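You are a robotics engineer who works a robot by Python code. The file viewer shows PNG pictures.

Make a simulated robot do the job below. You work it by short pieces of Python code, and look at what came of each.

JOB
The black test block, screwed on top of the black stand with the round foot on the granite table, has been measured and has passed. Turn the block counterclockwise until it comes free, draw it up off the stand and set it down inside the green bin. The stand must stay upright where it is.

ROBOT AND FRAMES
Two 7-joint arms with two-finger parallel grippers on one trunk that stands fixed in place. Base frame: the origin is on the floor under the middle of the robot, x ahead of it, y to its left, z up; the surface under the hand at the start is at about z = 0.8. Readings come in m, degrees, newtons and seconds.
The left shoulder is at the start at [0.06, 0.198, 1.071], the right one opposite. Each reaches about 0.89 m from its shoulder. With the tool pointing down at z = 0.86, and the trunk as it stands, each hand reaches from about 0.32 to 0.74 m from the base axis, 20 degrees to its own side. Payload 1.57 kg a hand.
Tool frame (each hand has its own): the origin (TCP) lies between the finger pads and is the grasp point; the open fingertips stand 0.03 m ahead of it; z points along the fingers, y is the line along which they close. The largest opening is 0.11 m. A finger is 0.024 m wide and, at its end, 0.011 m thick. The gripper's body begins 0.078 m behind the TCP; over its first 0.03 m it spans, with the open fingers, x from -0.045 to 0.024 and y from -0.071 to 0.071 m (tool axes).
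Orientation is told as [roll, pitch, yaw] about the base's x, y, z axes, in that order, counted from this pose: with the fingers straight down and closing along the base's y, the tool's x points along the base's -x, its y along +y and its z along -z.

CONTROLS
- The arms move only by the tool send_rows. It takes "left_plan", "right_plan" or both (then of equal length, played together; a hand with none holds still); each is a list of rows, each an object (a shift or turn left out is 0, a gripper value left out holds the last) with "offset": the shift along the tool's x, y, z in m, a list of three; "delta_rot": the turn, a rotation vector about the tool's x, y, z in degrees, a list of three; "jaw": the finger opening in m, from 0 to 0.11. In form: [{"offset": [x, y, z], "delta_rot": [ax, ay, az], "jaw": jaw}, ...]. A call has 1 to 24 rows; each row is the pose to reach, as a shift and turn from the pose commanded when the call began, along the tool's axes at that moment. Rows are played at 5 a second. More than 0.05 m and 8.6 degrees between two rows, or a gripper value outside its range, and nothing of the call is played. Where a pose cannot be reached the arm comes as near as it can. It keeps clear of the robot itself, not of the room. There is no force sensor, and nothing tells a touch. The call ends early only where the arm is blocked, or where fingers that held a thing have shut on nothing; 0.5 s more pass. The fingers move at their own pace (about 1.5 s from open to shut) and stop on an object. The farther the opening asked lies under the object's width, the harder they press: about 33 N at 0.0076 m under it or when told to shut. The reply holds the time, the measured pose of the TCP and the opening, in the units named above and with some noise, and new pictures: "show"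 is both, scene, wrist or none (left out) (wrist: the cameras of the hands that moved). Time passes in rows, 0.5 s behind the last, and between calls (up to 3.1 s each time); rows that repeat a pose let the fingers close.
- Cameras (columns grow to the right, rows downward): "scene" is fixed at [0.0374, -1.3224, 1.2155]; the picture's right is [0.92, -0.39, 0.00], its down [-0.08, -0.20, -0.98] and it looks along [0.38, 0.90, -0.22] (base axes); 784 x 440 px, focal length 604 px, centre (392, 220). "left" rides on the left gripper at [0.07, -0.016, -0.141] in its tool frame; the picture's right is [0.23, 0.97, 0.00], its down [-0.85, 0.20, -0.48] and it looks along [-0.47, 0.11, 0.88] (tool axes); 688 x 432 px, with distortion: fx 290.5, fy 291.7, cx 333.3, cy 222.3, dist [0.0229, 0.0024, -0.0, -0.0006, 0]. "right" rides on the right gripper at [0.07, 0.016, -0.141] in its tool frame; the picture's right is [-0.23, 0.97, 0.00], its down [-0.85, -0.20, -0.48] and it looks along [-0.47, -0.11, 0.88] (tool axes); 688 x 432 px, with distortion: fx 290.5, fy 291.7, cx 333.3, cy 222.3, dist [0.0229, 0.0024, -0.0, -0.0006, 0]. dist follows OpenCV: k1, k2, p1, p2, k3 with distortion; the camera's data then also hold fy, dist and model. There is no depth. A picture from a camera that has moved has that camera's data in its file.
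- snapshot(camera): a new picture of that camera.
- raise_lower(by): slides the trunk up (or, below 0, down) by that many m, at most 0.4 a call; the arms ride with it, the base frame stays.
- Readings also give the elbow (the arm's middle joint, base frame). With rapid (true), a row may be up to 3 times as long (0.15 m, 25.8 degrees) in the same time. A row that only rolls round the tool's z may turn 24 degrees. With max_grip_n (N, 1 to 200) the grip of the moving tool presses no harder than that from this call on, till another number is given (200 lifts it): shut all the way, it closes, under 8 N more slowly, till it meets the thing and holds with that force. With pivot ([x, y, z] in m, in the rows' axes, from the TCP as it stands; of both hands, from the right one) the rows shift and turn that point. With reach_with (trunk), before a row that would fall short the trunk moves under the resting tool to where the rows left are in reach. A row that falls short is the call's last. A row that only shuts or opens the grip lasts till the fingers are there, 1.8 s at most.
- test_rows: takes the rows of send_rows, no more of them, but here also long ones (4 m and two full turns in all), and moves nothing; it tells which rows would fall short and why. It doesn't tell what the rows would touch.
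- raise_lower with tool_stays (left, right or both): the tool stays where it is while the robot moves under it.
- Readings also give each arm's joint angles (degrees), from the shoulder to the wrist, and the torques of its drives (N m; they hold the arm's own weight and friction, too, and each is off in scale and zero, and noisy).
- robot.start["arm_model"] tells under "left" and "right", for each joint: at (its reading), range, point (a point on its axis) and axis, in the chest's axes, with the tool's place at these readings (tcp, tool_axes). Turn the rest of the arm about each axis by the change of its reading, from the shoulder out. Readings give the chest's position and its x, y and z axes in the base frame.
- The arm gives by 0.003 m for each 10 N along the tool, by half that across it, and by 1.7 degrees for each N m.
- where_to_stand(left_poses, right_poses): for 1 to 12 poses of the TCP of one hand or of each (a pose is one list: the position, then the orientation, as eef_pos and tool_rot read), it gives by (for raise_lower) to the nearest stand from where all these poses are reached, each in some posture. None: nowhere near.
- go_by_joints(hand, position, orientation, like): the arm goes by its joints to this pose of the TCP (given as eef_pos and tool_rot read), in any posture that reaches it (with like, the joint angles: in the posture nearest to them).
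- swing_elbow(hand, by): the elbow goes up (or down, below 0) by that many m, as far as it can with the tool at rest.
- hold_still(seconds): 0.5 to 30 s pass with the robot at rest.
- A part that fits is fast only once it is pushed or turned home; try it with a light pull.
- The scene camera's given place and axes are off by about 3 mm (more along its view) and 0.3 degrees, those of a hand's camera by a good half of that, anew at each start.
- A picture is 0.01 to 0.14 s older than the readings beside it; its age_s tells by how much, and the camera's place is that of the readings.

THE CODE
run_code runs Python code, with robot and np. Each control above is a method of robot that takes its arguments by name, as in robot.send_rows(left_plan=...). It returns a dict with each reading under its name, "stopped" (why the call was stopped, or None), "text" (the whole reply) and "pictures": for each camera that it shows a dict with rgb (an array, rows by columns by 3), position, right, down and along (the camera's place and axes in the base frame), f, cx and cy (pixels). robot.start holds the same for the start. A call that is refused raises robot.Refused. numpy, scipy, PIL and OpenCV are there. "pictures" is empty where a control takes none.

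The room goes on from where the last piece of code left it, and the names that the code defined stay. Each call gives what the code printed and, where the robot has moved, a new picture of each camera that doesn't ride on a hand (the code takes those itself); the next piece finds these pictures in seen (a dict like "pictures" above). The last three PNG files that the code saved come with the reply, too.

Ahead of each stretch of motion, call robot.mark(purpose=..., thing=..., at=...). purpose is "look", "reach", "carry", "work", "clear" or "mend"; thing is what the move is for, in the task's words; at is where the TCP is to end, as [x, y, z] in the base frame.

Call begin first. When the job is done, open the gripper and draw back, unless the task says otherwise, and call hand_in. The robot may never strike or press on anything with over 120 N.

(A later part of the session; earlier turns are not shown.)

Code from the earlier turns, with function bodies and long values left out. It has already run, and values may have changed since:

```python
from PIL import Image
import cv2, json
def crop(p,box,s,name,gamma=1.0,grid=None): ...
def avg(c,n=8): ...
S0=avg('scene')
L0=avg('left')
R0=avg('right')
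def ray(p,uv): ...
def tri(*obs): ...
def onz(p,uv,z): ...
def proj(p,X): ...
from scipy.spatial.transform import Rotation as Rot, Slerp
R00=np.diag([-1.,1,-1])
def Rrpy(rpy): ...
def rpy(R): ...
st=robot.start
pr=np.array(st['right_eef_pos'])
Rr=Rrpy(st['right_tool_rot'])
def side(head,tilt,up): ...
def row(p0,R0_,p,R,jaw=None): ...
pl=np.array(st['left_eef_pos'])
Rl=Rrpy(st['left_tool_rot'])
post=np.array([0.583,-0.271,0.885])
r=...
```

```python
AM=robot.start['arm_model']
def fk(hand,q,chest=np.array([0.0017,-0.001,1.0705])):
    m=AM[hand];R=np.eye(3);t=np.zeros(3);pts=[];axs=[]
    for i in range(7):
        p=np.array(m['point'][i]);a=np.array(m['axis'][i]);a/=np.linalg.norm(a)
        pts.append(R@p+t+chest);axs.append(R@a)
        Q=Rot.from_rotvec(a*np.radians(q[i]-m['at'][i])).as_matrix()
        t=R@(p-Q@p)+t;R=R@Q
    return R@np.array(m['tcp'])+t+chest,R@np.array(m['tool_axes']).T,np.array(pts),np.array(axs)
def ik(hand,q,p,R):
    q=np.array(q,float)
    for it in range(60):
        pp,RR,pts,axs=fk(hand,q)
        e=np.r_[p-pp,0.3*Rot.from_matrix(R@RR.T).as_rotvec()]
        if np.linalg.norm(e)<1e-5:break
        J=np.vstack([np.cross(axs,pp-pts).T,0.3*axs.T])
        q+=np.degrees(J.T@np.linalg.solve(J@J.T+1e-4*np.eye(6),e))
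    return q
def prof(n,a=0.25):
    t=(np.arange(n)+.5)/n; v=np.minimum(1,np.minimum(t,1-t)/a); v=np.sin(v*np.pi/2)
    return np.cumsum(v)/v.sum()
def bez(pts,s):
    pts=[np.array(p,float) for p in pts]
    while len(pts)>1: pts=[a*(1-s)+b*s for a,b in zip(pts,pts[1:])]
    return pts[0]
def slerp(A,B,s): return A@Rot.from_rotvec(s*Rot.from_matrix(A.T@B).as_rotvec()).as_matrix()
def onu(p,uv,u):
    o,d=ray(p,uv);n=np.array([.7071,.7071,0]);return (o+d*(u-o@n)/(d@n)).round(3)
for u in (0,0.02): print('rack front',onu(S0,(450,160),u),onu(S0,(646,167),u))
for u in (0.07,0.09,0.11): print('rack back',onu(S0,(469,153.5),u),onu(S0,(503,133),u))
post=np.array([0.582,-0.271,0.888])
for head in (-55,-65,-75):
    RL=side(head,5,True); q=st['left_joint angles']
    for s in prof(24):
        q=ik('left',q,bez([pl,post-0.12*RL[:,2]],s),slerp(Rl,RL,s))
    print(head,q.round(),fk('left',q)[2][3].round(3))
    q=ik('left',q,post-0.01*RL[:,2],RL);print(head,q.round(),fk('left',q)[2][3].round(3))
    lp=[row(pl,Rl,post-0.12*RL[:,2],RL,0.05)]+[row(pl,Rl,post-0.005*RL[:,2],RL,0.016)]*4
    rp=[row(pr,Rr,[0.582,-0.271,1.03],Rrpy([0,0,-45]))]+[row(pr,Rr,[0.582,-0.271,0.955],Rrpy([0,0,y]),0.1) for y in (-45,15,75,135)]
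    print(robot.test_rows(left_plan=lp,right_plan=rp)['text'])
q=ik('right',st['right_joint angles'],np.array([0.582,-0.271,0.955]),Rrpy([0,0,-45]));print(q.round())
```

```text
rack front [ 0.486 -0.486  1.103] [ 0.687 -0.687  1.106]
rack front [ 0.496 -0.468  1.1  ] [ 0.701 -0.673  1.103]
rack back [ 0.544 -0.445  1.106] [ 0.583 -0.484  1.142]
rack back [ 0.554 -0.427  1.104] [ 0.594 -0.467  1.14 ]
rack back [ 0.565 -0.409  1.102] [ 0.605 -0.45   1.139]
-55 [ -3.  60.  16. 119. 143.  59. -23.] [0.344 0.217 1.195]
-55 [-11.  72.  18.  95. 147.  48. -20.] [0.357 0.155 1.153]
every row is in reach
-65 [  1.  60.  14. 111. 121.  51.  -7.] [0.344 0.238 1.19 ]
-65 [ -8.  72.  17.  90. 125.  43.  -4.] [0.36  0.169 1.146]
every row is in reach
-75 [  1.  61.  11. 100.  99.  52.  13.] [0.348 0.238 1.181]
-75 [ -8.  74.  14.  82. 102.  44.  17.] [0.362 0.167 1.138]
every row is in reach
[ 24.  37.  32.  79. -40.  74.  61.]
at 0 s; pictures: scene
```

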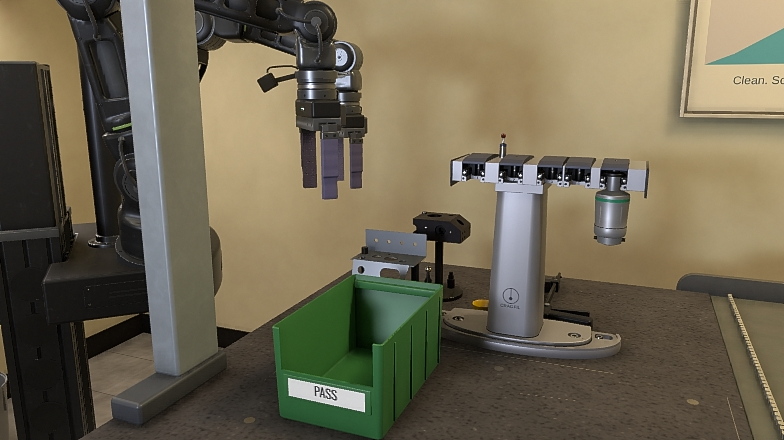

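```python
cmd={'left':(pl.copy(),Rl.copy()),'right':(pr.copy(),Rr.copy())}
last=robot.start
def plans(paths):
    return {h+'_plan':[row(*cmd[h],*w) for w in ws] for h,ws in paths.items()}
def play(paths,**kw):
    global last
    r=robot.send_rows(**plans(paths),**kw); last=r
    for h,ws in paths.items():
        cmd[h]=(np.array(ws[-1][0],float),ws[-1][1].copy())
        if r['stopped']: cmd[h]=(np.array(r[h+'_eef_pos']),Rrpy(r[h+'_tool_rot']))
    print(r['text']); 
    for h in paths: print(h,'cmd',cmd[h][0].round(4),rpy(cmd[h][1]).round(1))
    return r
def handpts(hand,p,R,jaw=0.11):
    s=-1 if hand=='left' else 1
    P_=[]
    for z in np.linspace(-0.078,0.03,8):
        for sy in(-1,1):
            for x in(-0.012,0.012):
                P_+= [(x,sy*jaw/2,z),(x,sy*(jaw/2+(0.011 if z>0 else 0.018)),z)]
    for z in(-0.078,-0.1,-0.125):
        for y in np.linspace(-0.072,0.072,7):
            for x in(-0.045,-0.01,0.025):P_.append((x,y,z))
    for z in np.linspace(-0.125,-0.28,8):
        for a in np.arange(8)*np.pi/4:P_.append((0.042*np.cos(a),0.042*np.sin(a),z))
    for x in(0.06,0.097):
        for y in(0,0.036):
            for z in(-0.135,-0.178):P_.append((x,s*y,z))
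    return np.array(P_)@R.T+p
from scipy.spatial.distance import cdist
RL=side(-65,5,True); RR=Rrpy([0,0,-45])
n=24
lp=[(bez([pl,post-0.12*RL[:,2]],s),slerp(Rl,RL,s),0.11-0.06*s) for s in prof(n)]
rp=[(bez([pr,[0.44,-0.285,1.067],[0.582,-0.271,1.025]],s),slerp(Rr,RR,s),0.11) for s in prof(n)]
rack=np.array([[0.486+a*0.08,-0.486+a*0.08,z] for a in np.linspace(0,1,6) for z in (1.05,1.08,1.11)])
print([round(cdist(handpts('left',*a),handpts('right',*b)).min(),3) for a,b in zip(lp,rp)])
print([round(cdist(rack,handpts('right',*b)).min(),3) for b in rp])
blk=np.array([[0.526,-0.257,z]+a*np.array([.707,.707,0])+b*np.array([.707,-.707,0]) for a in np.linspace(0,.072,5) for b in np.linspace(0,.1,6) for z in (0.92,0.94,0.966)])
print([round(cdist(blk,handpts('left',*b)).min(),3) for b in lp])
t=robot.test_rows(**plans({'left':lp,'right':rp}))['text'];print(t)
ok=min(cdist(handpts('left',*a),handpts('right',*b)).min() for a,b in zip(lp,rp))>0.03 and min(cdist(rack,handpts('right',*b)).min() for b in rp)>0.03 and min(cdist(blk,handpts('left',*b)).min() for b in lp)>0.015
if ok and 'every row' in t:
    robot.mark(purpose='reach',thing='black test block (right hand) and the post of its stand (left hand)',at=[0.582,-0.271,0.957])
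    r=play({'left':lp,'right':rp})
    L1=avg('left');R1=avg('right');S1=avg('scene')
    crop(L1,(0,0,688,432),2,'a.png',0.7,20);crop(R1,(0,0,688,432),2,'b.png',0.7,20)
```

```text
[np.float64(0.166), np.float64(0.165), np.float64(0.163), np.float64(0.161), np.float64(0.158), np.float64(0.156), np.float64(0.146), np.float64(0.136), np.float64(0.127), np.float64(0.119), np.float64(0.112), np.float64(0.106), np.float64(0.101), np.float64(0.098), np.float64(0.093), np.float64(0.09), np.float64(0.088), np.float64(0.088), np.float64(0.09), np.float64(0.093), np.float64(0.098), np.float64(0.102), np.float64(0.104), np.float64(0.105)]
[np.float64(0.15), np.float64(0.147), np.float64(0.144), np.float64(0.139), np.float64(0.134), np.float64(0.129), np.float64(0.124), np.float64(0.119), np.float64(0.114), np.float64(0.109), np.float64(0.104), np.float64(0.099), np.float64(0.093), np.float64(0.087), np.float64(0.081), np.float64(0.075), np.float64(0.07), np.float64(0.063), np.float64(0.057), np.float64(0.054), np.float64(0.052), np.float64(0.052), np.float64(0.053), np.float64(0.053)]
[np.float64(0.142), np.float64(0.138), np.float64(0.132), np.float64(0.125), np.float64(0.117), np.float64(0.109), np.float64(0.101), np.float64(0.093), np.float64(0.086), np.float64(0.08), np.float64(0.075), np.float64(0.07), np.float64(0.064), np.float64(0.059), np.float64(0.054), np.float64(0.05), np.float64(0.045), np.float64(0.041), np.float64(0.039), np.float64(0.035), np.float64(0.033), np.float64(0.031), np.float64(0.03), np.float64(0.03)]
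every row is in reach
t: 6.0
left_eef_pos: [0.5299, -0.1614, 0.8989]
left_tool_rot: [-4.9, 85.0, 110.3]
left_opening: 0.0522
left_joint angles: [0.3, 58.9, 13.2, 112.1, 121.8, 52.4, -7.4]
left_joint torques: [-5.72, -14.51, 5.43, -3.42, -0.02, 1.41, 0.01]
left_elbow: [0.3434, 0.2381, 1.1969]
right_eef_pos: [0.5799, -0.2698, 1.0281]
right_tool_rot: [-0.1, 0.0, -45.1]
right_opening: 0.1101
right_joint angles: [12.1, 30.6, 18.8, 72.9, -29.8, 80.9, 55.0]
right_joint torques: [-5.06, -15.91, 4.19, -7.27, -0.04, 0.12, -0.04]
right_elbow: [0.2442, -0.3096, 1.2961]
left joints allow a turn about the tool's z of: [190.0, -270.0]
right joints allow a turn about the tool's z of: [130.0, -220.0]
trunk travel left (down, up): [-0.519, 0.071]
chest position: [0.002, -0.0006, 1.0712]
chest axes: [[1.0, 0.0, -0.0021], [0.0, 1.0, 0.0006], [0.0021, -0.0006, 1.0]]
left cmd [ 0.5315 -0.1627  0.8985] [  0.  85. 115.]
right cmd [ 0.582 -0.271  1.025] [  0.   0. -45.]
at 6 s; pictures: scene, a.png, b.png
```

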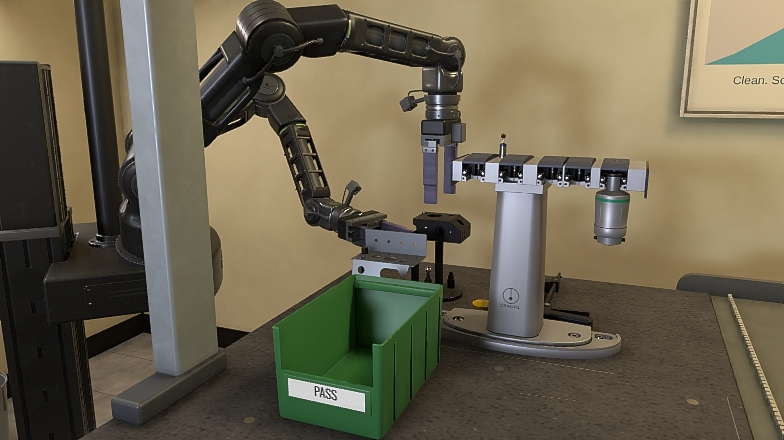

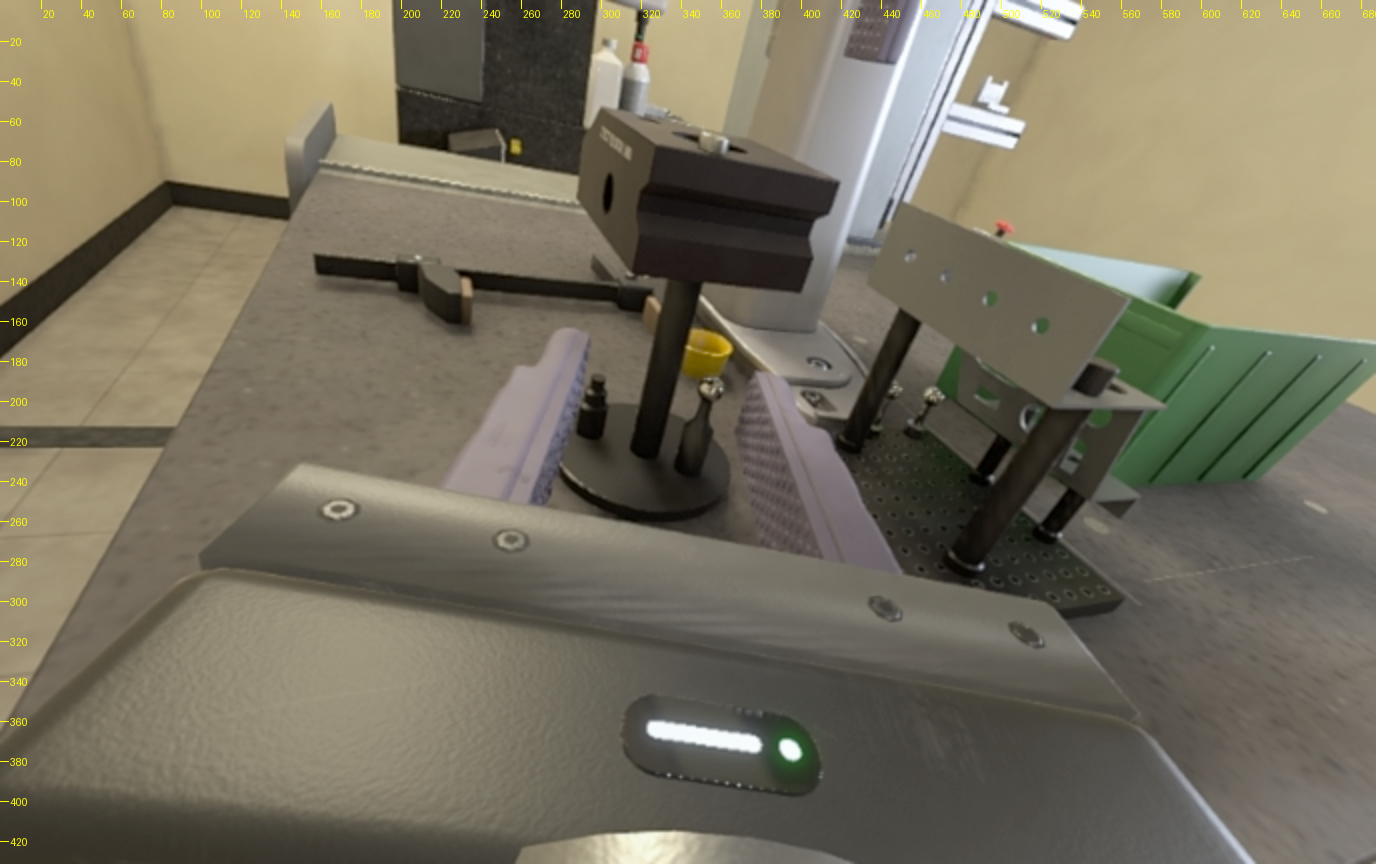

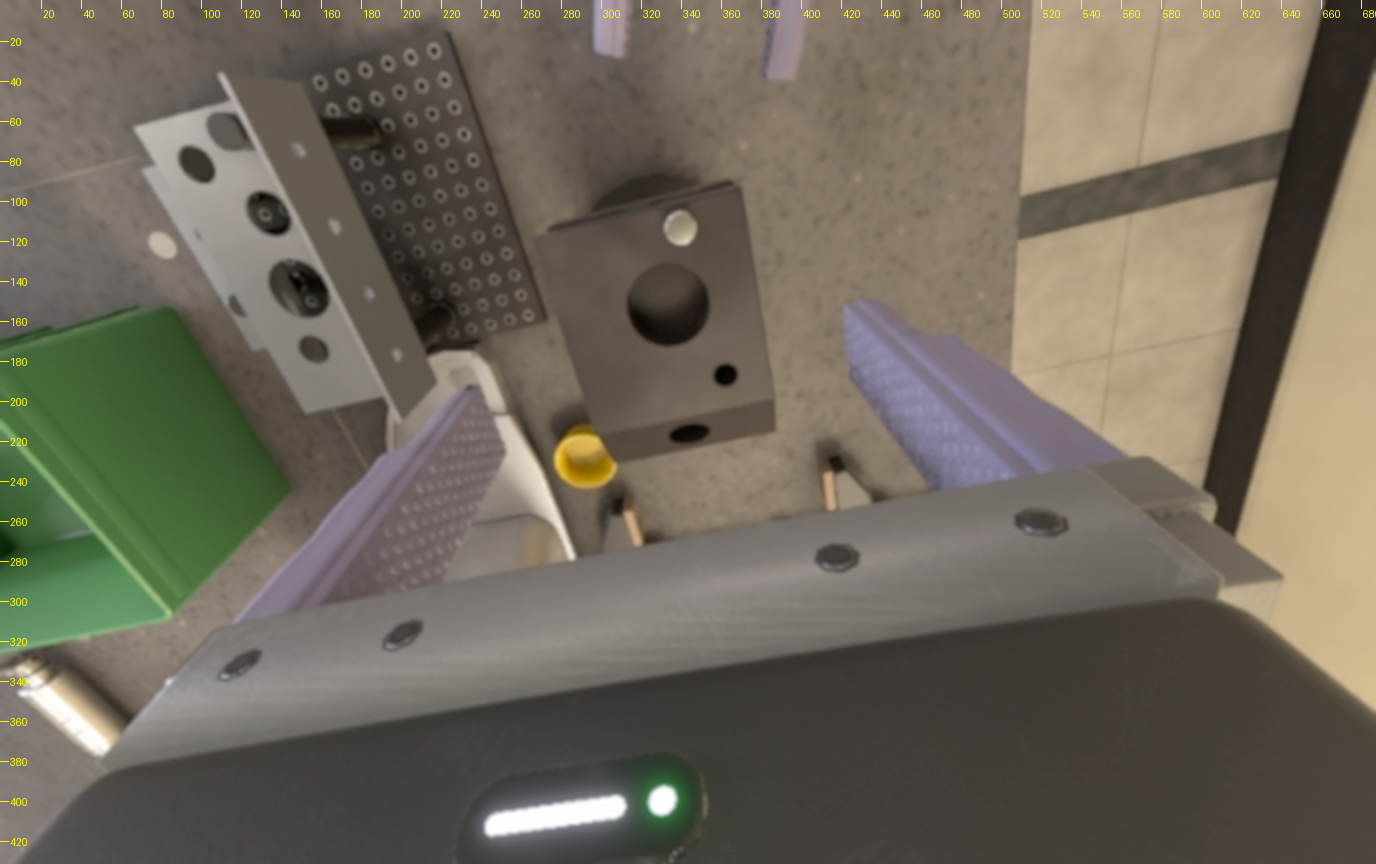

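```python
crop(L1,(270,40,430,170),8,'a.png',0.6,10)
crop(L1,(265,130,385,270),8,'b.png',0.5,10)
crop(R1,(255,75,405,245),7,'c.png',0.7,10)
```

```text
at 6 s; pictures: a.png, b.png, c.png
```

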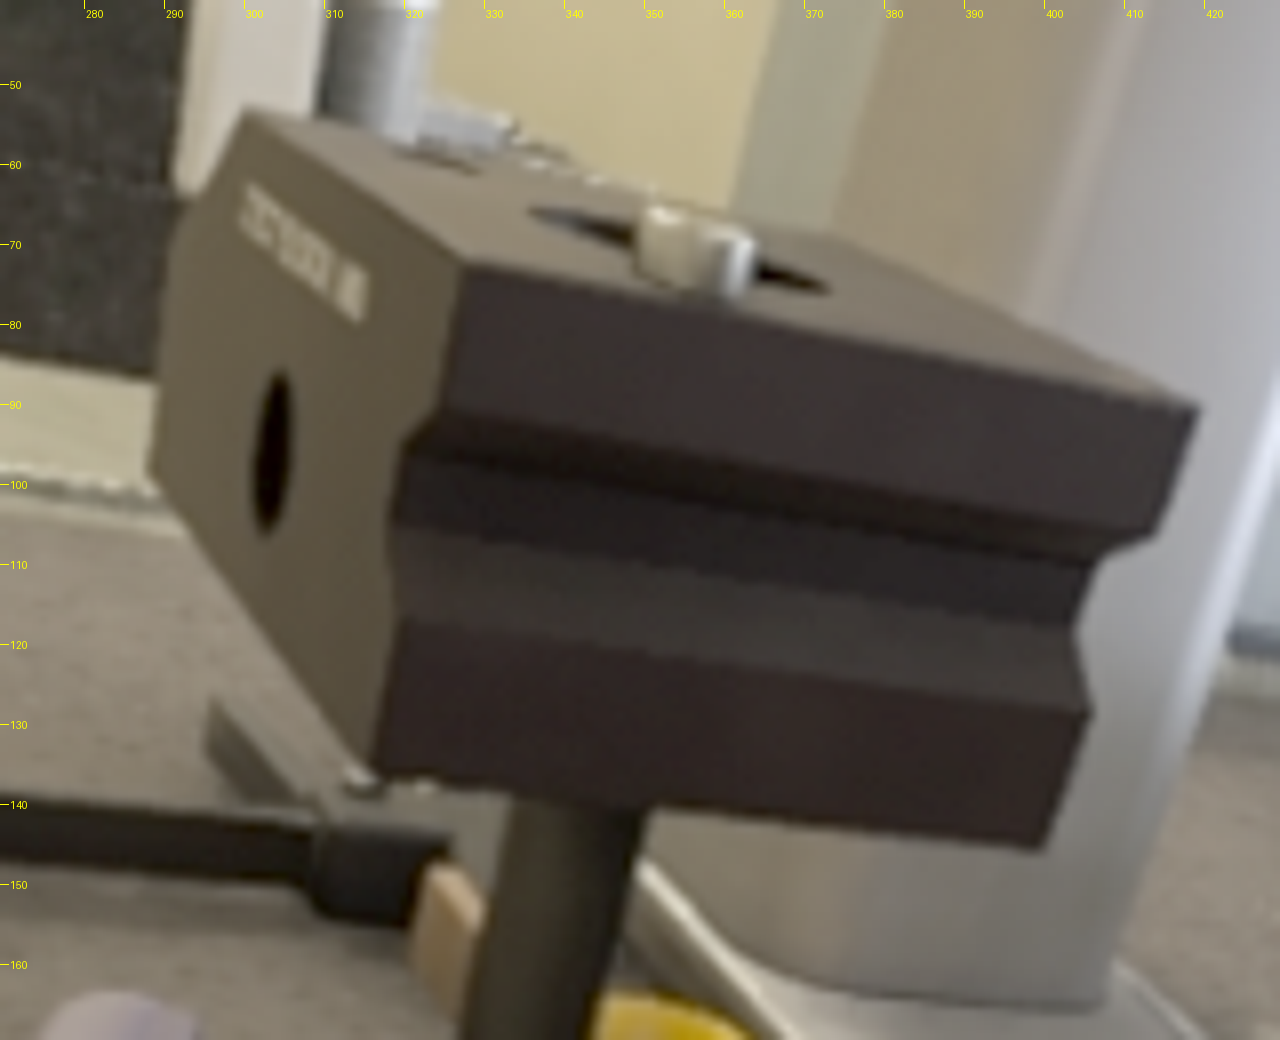

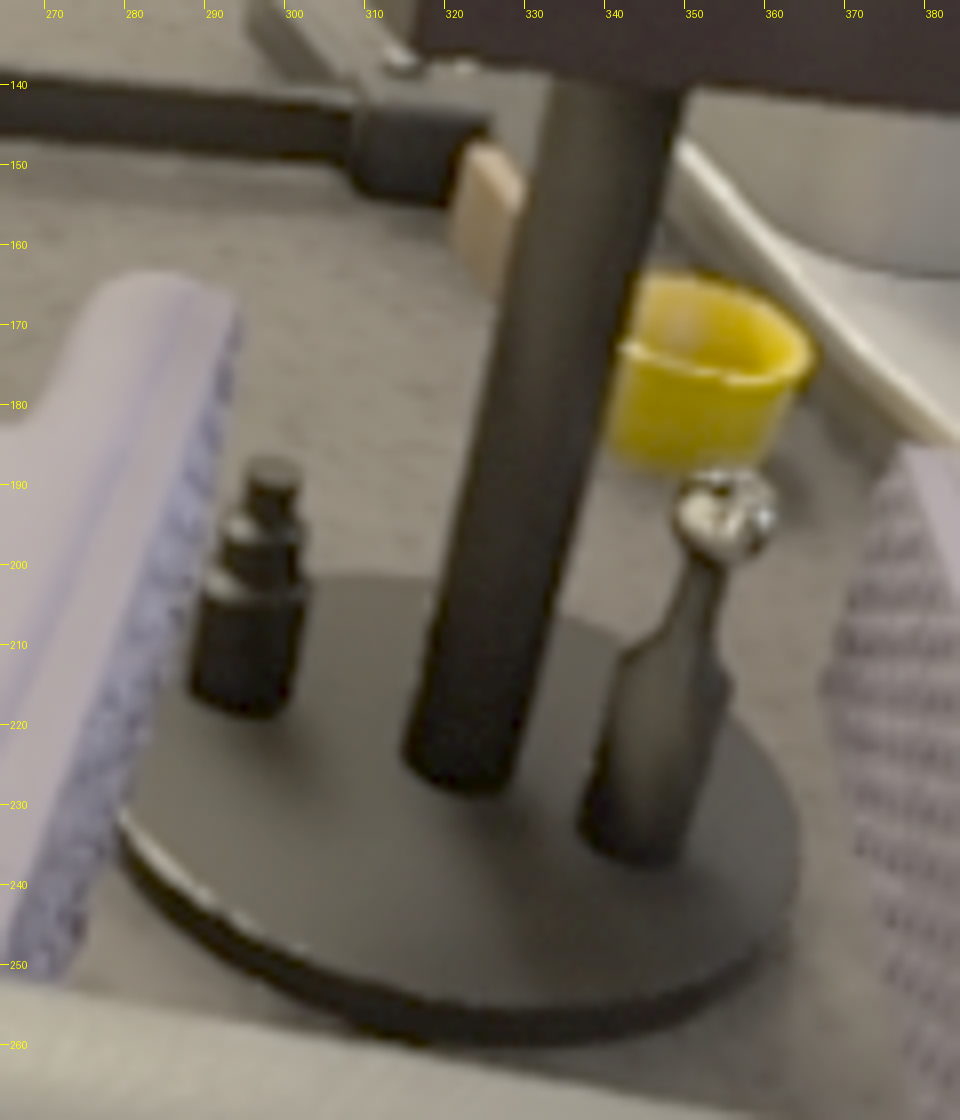

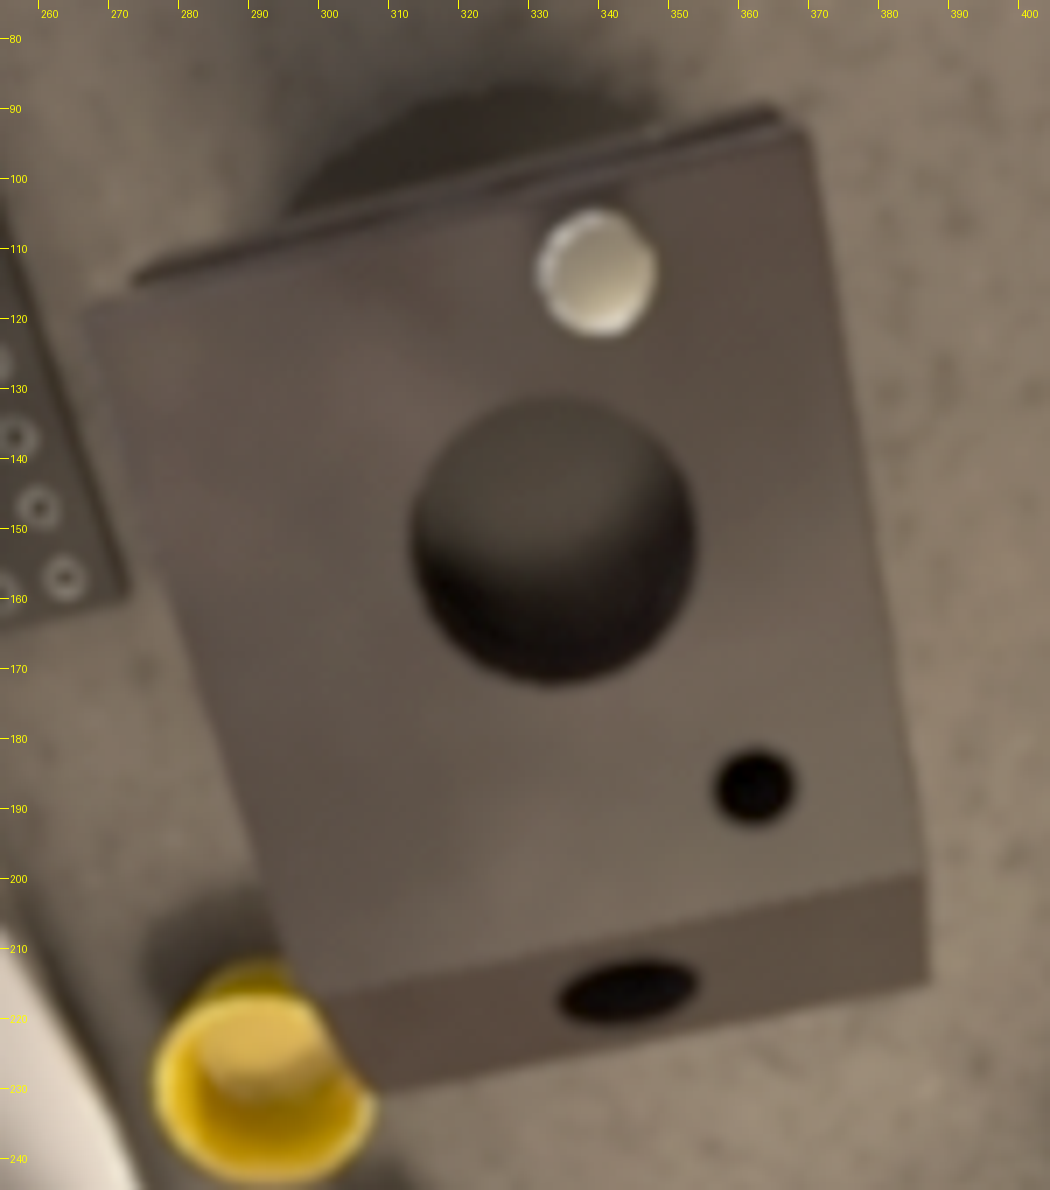

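```python
from scipy.optimize import least_squares
cams={'S0':(S0,0),'L0':(L0,1),'L1':(L1,1),'R1':(R1,2),'R0':(R0,2)}
obs={'A':{'S0':(412.6,218),'L0':(45,187.5),'L1':(419.5,90),'R1':(266,118.5)},
'B':{'L1':(327.7,72.3),'R1':(369.8,92.5)},
'C':{'L1':(300,52.7),'R1':(386.3,199.3),'S0':(459.3,213.7)},
'D':{'L1':(374,69.3),'R1':(297.7,217.7),'S0':(449,220.7)},
'E':{'R1':(387.7,215),'L1':(291,69),'S0':(470,223)},
'F':{'R1':(307,231),'S0':(460.5,231)},
'G':{'L0':(85,170.5),'L1':(400,146),'R1':(272.7,113.5)},
'H':{'L1':(316,136.3),'R1':(365.5,89.3)},
'I':{'L1':(287.5,98),'S0':(469.5,234.5)},
'J':{'S0':(460,243)},
'base':{'L1':(322,223.5),'L0':(144,181.5)},
'ball':{'L1':(355,194),'L0':(117.5,173),'S0':(427.7,268.3)},
'peg':{'L1':(298.4,188.7),'L0':(137.5,212.3),'S0':(450.5,272)},
'fl':{'S0':(365.3,228.7),'R0':(421.5,240),'R1':(109.5,35.5),'L1':(564.5,148)}}
lines=[('L1',(342,140)),('L1',(332,180)),('S0',(438.6,243)),('S0',(438.2,280)),('L0',(117,197))]
def adj(p,d):
    q=dict(p);M=np.stack([p['right'],p['down'],p['along']],1)
    q['position']=p['position']+M@d[:3];M2=M@Rot.from_rotvec(d[3:]).as_matrix()
    q['right'],q['down'],q['along']=M2.T;return q
def model(x):
    cx,cy,ph,L,W,zt,zb,a,zc,px,py,pz=x[:12]
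    e=np.array([np.cos(ph),np.sin(ph),0]);f=np.array([-e[1],e[0],0])
    P_=lambda s,t,z:np.array([cx,cy,z])+s*e+t*f
    return {'A':P_(-L/2,-W/2,zt),'B':P_(-L/2,W/2,zt),'C':P_(a,W/2,zt),'D':P_(a,-W/2,zt),'E':P_(L/2,W/2,zc),'F':P_(L/2,-W/2,zc),'G':P_(-L/2,-W/2,zb),'H':P_(-L/2,W/2,zb),'I':P_(L/2,W/2,zb),'J':P_(L/2,-W/2,zb),'base':np.array([px,py,pz]),'ball':x[12:15],'peg':x[15:18],'fl':x[18:21]}
sig=np.r_[[.003,.003,.006],[.005]*3,[.0017]*3,[.003]*3,[.0017]*3,[.003]*3]
def res(x):
    M=model(x);D=x[21:].reshape(3,6);C={k:adj(p,D[i]) for k,(p,i) in cams.items()};r=[]
    for k,o in obs.items():
        for c,uv in o.items(): r+=list((proj(C[c],M[k])[0]-uv)/0.6)
    for c,uv in lines:
        a,b=proj(C[c],np.array([M['base'],M['base']+[0,0,0.09]]));d=(b-a)/np.linalg.norm(b-a);w=np.array(uv)-a
        r.append((d[0]*w[1]-d[1]*w[0])/0.5)
    return np.r_[r,x[21:]/sig]
x0=np.r_[.585,-.269,-.785,.1,.07,.96,.92,.03,.94,.582,-.271,.808,.554,-.273,.857,.61,-.266,.84,.422,-.272,.951,np.zeros(18)]
so=least_squares(res,x0,x_scale=0.01);x=so.x
sd=np.sqrt(np.diag(np.linalg.inv(so.jac.T@so.jac)))
print(x[:21].round(4),np.degrees(x[2]));print(sd[:12].round(4));print(x[21:].reshape(3,6).round(4));print(so.fun.round(1))
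DC=x[21:].reshape(3,6);XB=x.copy()
```

```text
[ 0.5847 -0.2709 -0.7864  0.0986  0.0712  0.9602  0.9194  0.0269  0.944
  0.5785 -0.2733  0.8103  0.5526 -0.275   0.8569  0.61   -0.2675  0.8407
  0.4228 -0.2692  0.9509] -45.05620883394793
[0.0007 0.0006 0.0028 0.0005 0.0003 0.0007 0.0008 0.0004 0.0008 0.0008
 0.001  0.0012]
[[-0.0004 -0.0002 -0.0002 -0.0008 -0.0001  0.0014]
 [ 0.0006  0.0006 -0.0061  0.0002  0.0014  0.0033]
 [ 0.0028 -0.0003  0.0026  0.0014  0.0017  0.0034]]
[-0.7  0.2 -0.5 -0.3  0.7  0.8 -1.2  2.4 -0.5 -0.6 -0.1  1.2 -1.2  0.2
  0.6 -0.5  0.3  0.8  1.7  0.6  0.3  0.6  0.3  1.  -0.6 -0.3 -0.1  0.6
 -0.1 -0.3  0.1  0.9 -0.5 -0.9 -0.4  0.   0.5 -1.2  4.9 -3.8 -0.8 -0.4
 -2.8 -1.4 -0.1  0.2  0.2  0.2 -0.1 -0.3 -0.1 -1.   0.7 -1.8  0.1  0.2
 -0.2  0.6 -0.6  0.3  0.5  0.5  0.1  0.7  0.4 -0.3 -0.  -0.8 -0.8  1.
  0.1 -0.4  0.2  0.6  0.4 -0.4 -0.5 -0.2  0.4 -0.1 -0.1 -0.  -0.2 -0.
  0.3  0.4  0.3 -3.6  0.1  0.5  1.1  1.7 -0.2  1.6  0.5  0.6  1.1]
at 6 s; pictures: none, as the robot has not moved
```

```python
obs['G'].pop('R1',None);obs['H'].pop('R1',None)
def edges(p,v,u0,u1):
    g=p['rgb'][v,u0:u1].astype(float).mean(1);return g.round().astype(int)
for v in (245,250,255,275,280): print(v,edges(S0,v,430,448))
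for v in (170,185,195): print(v,edges(L1,v,315,348))
so=least_squares(res,x0,x_scale=0.01);x=so.x
sd=np.sqrt(np.diag(np.linalg.inv(so.jac.T@so.jac)))
print(x[:21].round(4),np.degrees(x[2]));print(sd[:12].round(4));print(x[21:].reshape(3,6).round(4));print(so.fun.round(1))
DC=x[21:].reshape(3,6);XB=x.copy()
def overlay(p,box,s,name,pts,gamma=0.6):
    from PIL import ImageDraw
    crop(p,box,s,name,gamma,10);im=Image.open(name);d=ImageDraw.Draw(im)
    for u,v in proj(p,np.array(pts)):
        X,Y=(u+.5-box[0])*s,(v+.5-box[1])*s;d.ellipse([X-2,Y-2,X+2,Y+2],fill=(255,0,0))
    im.save(name)
circ=lambda c,r,z,n=24:[[c[0]+r*np.cos(a),c[1]+r*np.sin(a),z] for a in np.arange(n)*2*np.pi/n]
pts=list(model(x).values())+circ(x[9:11],0.0075,x[11])+circ(x[9:11],0.0075,0.86)+circ(x[9:11],0.0075,0.89)+circ(x[9:11],0.046,x[11],48)
overlay(adj(L1,DC[1]),(265,40,430,270),5,'a.png',pts)
overlay(adj(L0,DC[1]),(30,130,200,250),7,'b.png',pts)
overlay(adj(S0,DC[0]),(400,200,480,310),10,'c.png',pts)
```

```text
245 [116 116 115 118 142  21   2   2   4   3   4   1   9  97 133 123 122 121]
250 [115 114 114 116 142  20   4   3   5   5   6   1  13 114 129 121 120 120]
255 [115 114 115 117 141  18   5   4   6   6   9   1  14 117 127 121 120 120]
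275 [73 53 54 58 63 11  3  7  8  9 15 10 10 71 56 58 60 70]
280 [ 5 16 58 61 61  9  1  6  6  6 13  7 13 71 59 60 70 11]
170 [72 70 70 69 68 68 67 64 64 63 60 39 17 10 11 14 16 16 16 14 13 12 10  8
  7  7  6  5 20 54 77 76 75]
185 [71 70 69 71 73 75 79 77 44 14  8  9  9  9  9 10  9 10  9  9  8 10 10 10
 16 32 37 37 38 39 38 39 38]
195 [76 76 75 75 74 62 29  8  7  7  8  8  8  8  8  7  6  6  6  6  4  7 33 64
 70 68 66 63 63 63 62 63 63]
[ 0.5843 -0.2708 -0.7889  0.0991  0.0705  0.9603  0.9194  0.0271  0.9442
  0.578  -0.2728  0.8109  0.5522 -0.2745  0.8573  0.6095 -0.2671  0.841
  0.4227 -0.2696  0.9508] -45.20048925107014
[0.0007 0.0006 0.0029 0.0005 0.0003 0.0007 0.0008 0.0004 0.0008 0.0008
 0.001  0.0012]
[[-0.0003 -0.0001  0.0001 -0.0006 -0.0005  0.0021]
 [ 0.0011  0.0005 -0.0058  0.0004  0.0007  0.0034]
 [ 0.0027 -0.0007  0.0027 -0.0008  0.0008  0.0021]]
[-0.9  0.1 -0.3 -0.1  0.4  0.5 -0.2  0.1 -0.1 -0.9 -0.1 -0.1 -0.8 -0.
  0.1 -0.3  0.3  0.9  1.1  0.2  1.1 -0.1  0.4  0.9 -1.1 -0.1  0.4  0.4
  0.1 -0.2  0.9  0.3 -0.3 -1.   0.1  0.1 -0.  -0.7 -0.5  0.1  0.4  0.3
  0.4  0.4  0.  -0.2 -0.2 -0.9  0.4 -1.7 -0.   0.4 -0.4  0.6 -0.7  0.1
  0.3  0.7 -0.2  0.6  0.2 -0.5  0.2 -0.5 -0.8  0.8  0.3 -0.4  0.4  0.4
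  0.6 -0.3 -0.3  0.1  0.1 -0.1 -0.   0.  -0.1 -0.1  0.4  0.7  0.3 -3.4
  0.1  0.2  1.1  1.6 -0.4  1.6 -0.3  0.3  0.7]
at 6 s; pictures: a.png, b.png, c.png
```

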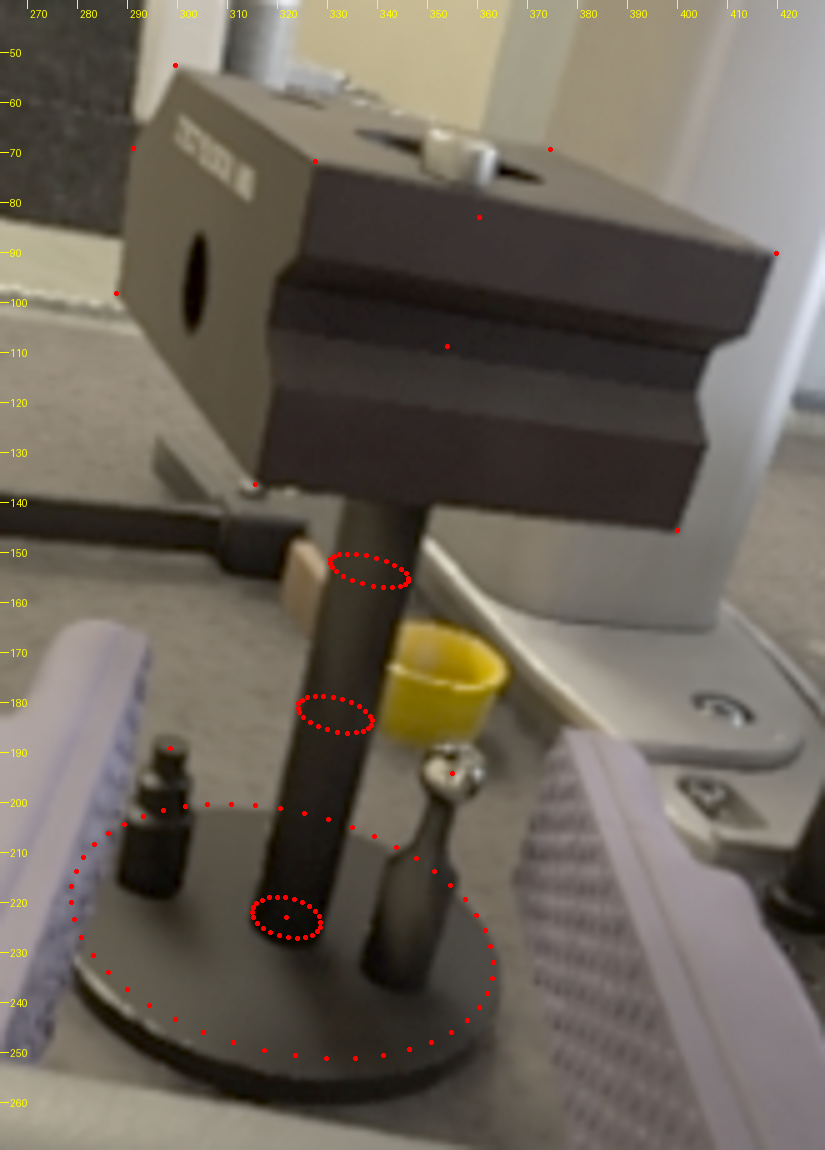

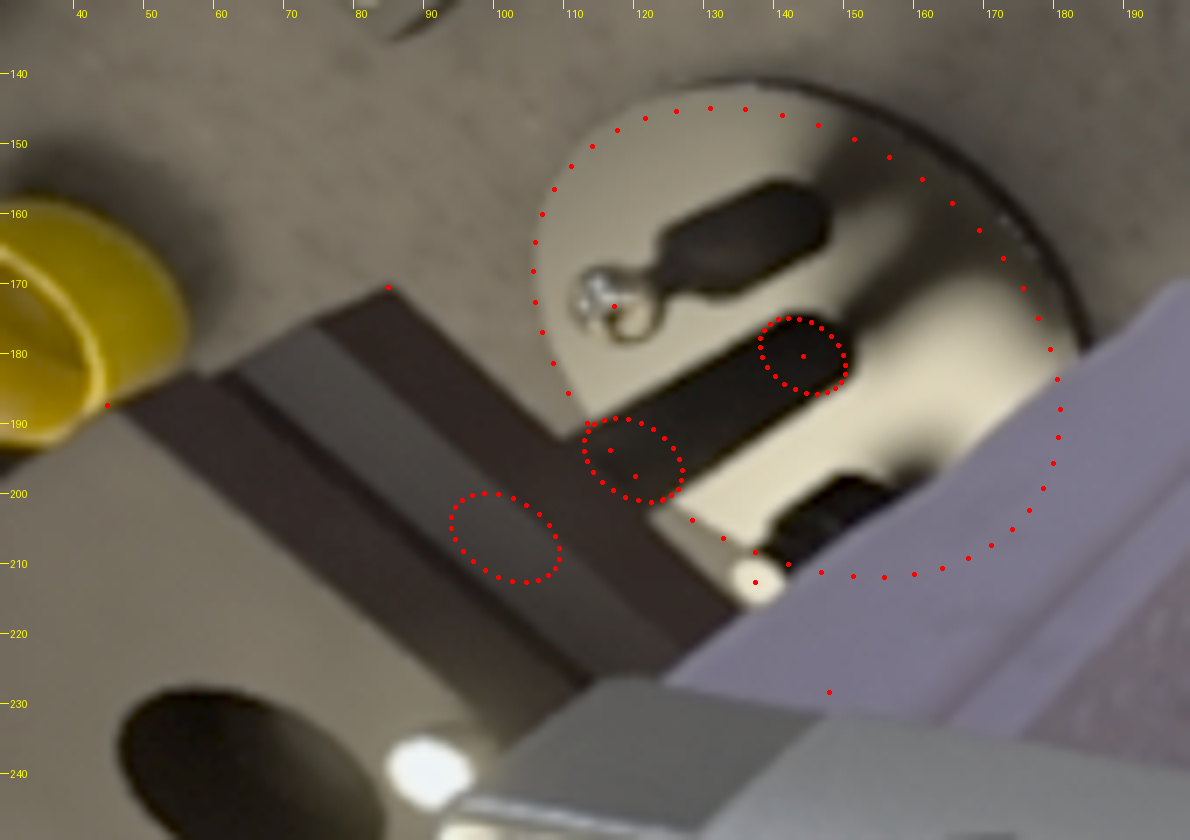

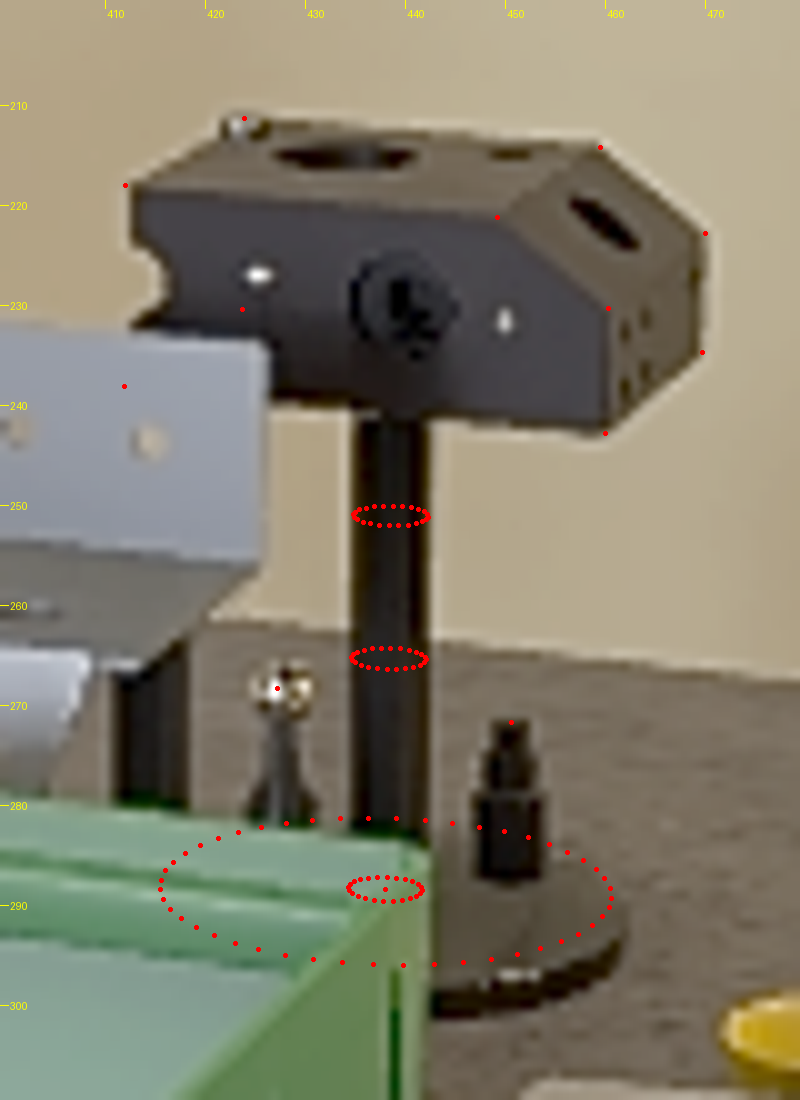

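```python
sig=np.r_[[.003,.003,.006],[.005]*3,[.0017,.0017,.0035],[.003]*3,[.0017,.0017,.0035],[.003]*3]
so=least_squares(res,x0,x_scale=0.01);x=so.x;DC=x[21:].reshape(3,6);XB=x.copy()
print(x[:12].round(4),np.degrees(x[2]),DC.round(4))
ax=x[9:11].copy(); e=np.array([np.cos(x[2]),np.sin(x[2])]); f=np.array([-e[1],e[0]])
toff=(x[:2]-ax)@f; print('t off',toff,'s off',(x[:2]-ax)@e)
psi0=np.degrees(x[2])
gR=np.r_[ax+toff*f,0.955]; gL=np.r_[ax,0.888]-0.008*RL[:,2]
cmd['left']=(np.array(last['left_eef_pos']),Rrpy(last['left_tool_rot']))
a,A=cmd['left'];b,B=cmd['right']
n=11
lp=[(bez([a,gL],s),slerp(A,RL,s),0.05-0.014*s) for s in prof(n,0.4)]+[(gL,RL,0.0)]
rp=[(bez([b,gR],s),slerp(B,Rrpy([0,0,psi0]),s),0.11-0.018*s) for s in prof(n,0.4)]+[(gR,Rrpy([0,0,psi0]),0.0)]
t=robot.test_rows(**plans({'left':lp,'right':rp}))['text'];print(t,gL,gR)
if 'every row' in t and np.linalg.norm(ax-[0.578,-0.273])<0.003:
    robot.mark(purpose='reach',thing='black test block (right hand) and the post of its stand (left hand)',at=gR.tolist())
    r=play({'left':lp,'right':rp})
    L2=avg('left');R2=avg('right');S2=avg('scene')
    crop(L2,(0,0,688,432),2,'a.png',0.7,20);crop(R2,(0,0,688,432),2,'b.png',0.7,20);crop(S2,(360,170,500,320),7,'c.png',0.6,10)
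```

```text
[ 0.5837 -0.2704 -0.7882  0.0991  0.0706  0.9613  0.9202  0.0271  0.9451
  0.5774 -0.2725  0.8115] -45.159357978731116 [[-0.0005 -0.0004 -0.0007 -0.     -0.0009  0.0019]
 [ 0.0016  0.0003 -0.0072  0.0002  0.0013  0.0033]
 [ 0.0024 -0.0006  0.0015  0.      0.0006  0.0009]]
t off 0.005949541801649711 s off 0.0029591583115536795
every row is in reach [ 0.57403338 -0.2653176   0.88869725] [ 0.58162011 -0.26834522  0.955     ]
t: 10.0
left_eef_pos: [0.573, -0.2656, 0.888]
left_tool_rot: [4.6, 85.2, 119.2]
left_opening: 0.0166
left_joint angles: [-8.8, 72.2, 16.9, 90.5, 125.3, 43.6, -3.5]
left_joint torques: [-5.27, -16.92, 5.17, -4.85, 0.0, 1.28, 0.0]
left_elbow: [0.3595, 0.165, 1.148]
right_eef_pos: [0.5794, -0.2682, 0.9576]
right_tool_rot: [-0.3, 0.1, -45.1]
right_opening: 0.0722
right_joint angles: [13.4, 33.4, 16.5, 80.0, -31.1, 71.0, 56.9]
right_joint torques: [-5.88, -15.93, 5.09, -7.56, 0.07, -1.04, -0.08]
right_elbow: [0.2531, -0.3145, 1.2817]
left joints allow a turn about the tool's z of: [220.0, -270.0]
right joints allow a turn about the tool's z of: [160.0, -240.0]
trunk travel left (down, up): [-0.519, 0.071]
chest position: [0.0019, -0.0005, 1.0712]
chest axes: [[1.0, -0.0001, -0.0017], [0.0001, 1.0, 0.0011], [0.0017, -0.0011, 1.0]]
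left cmd [ 0.574  -0.2653  0.8887] [ -0.  85. 115.]
right cmd [ 0.5816 -0.2683  0.955 ] [  0.    0.  -45.2]
at 10 s; pictures: scene, a.png, b.png, c.png
```

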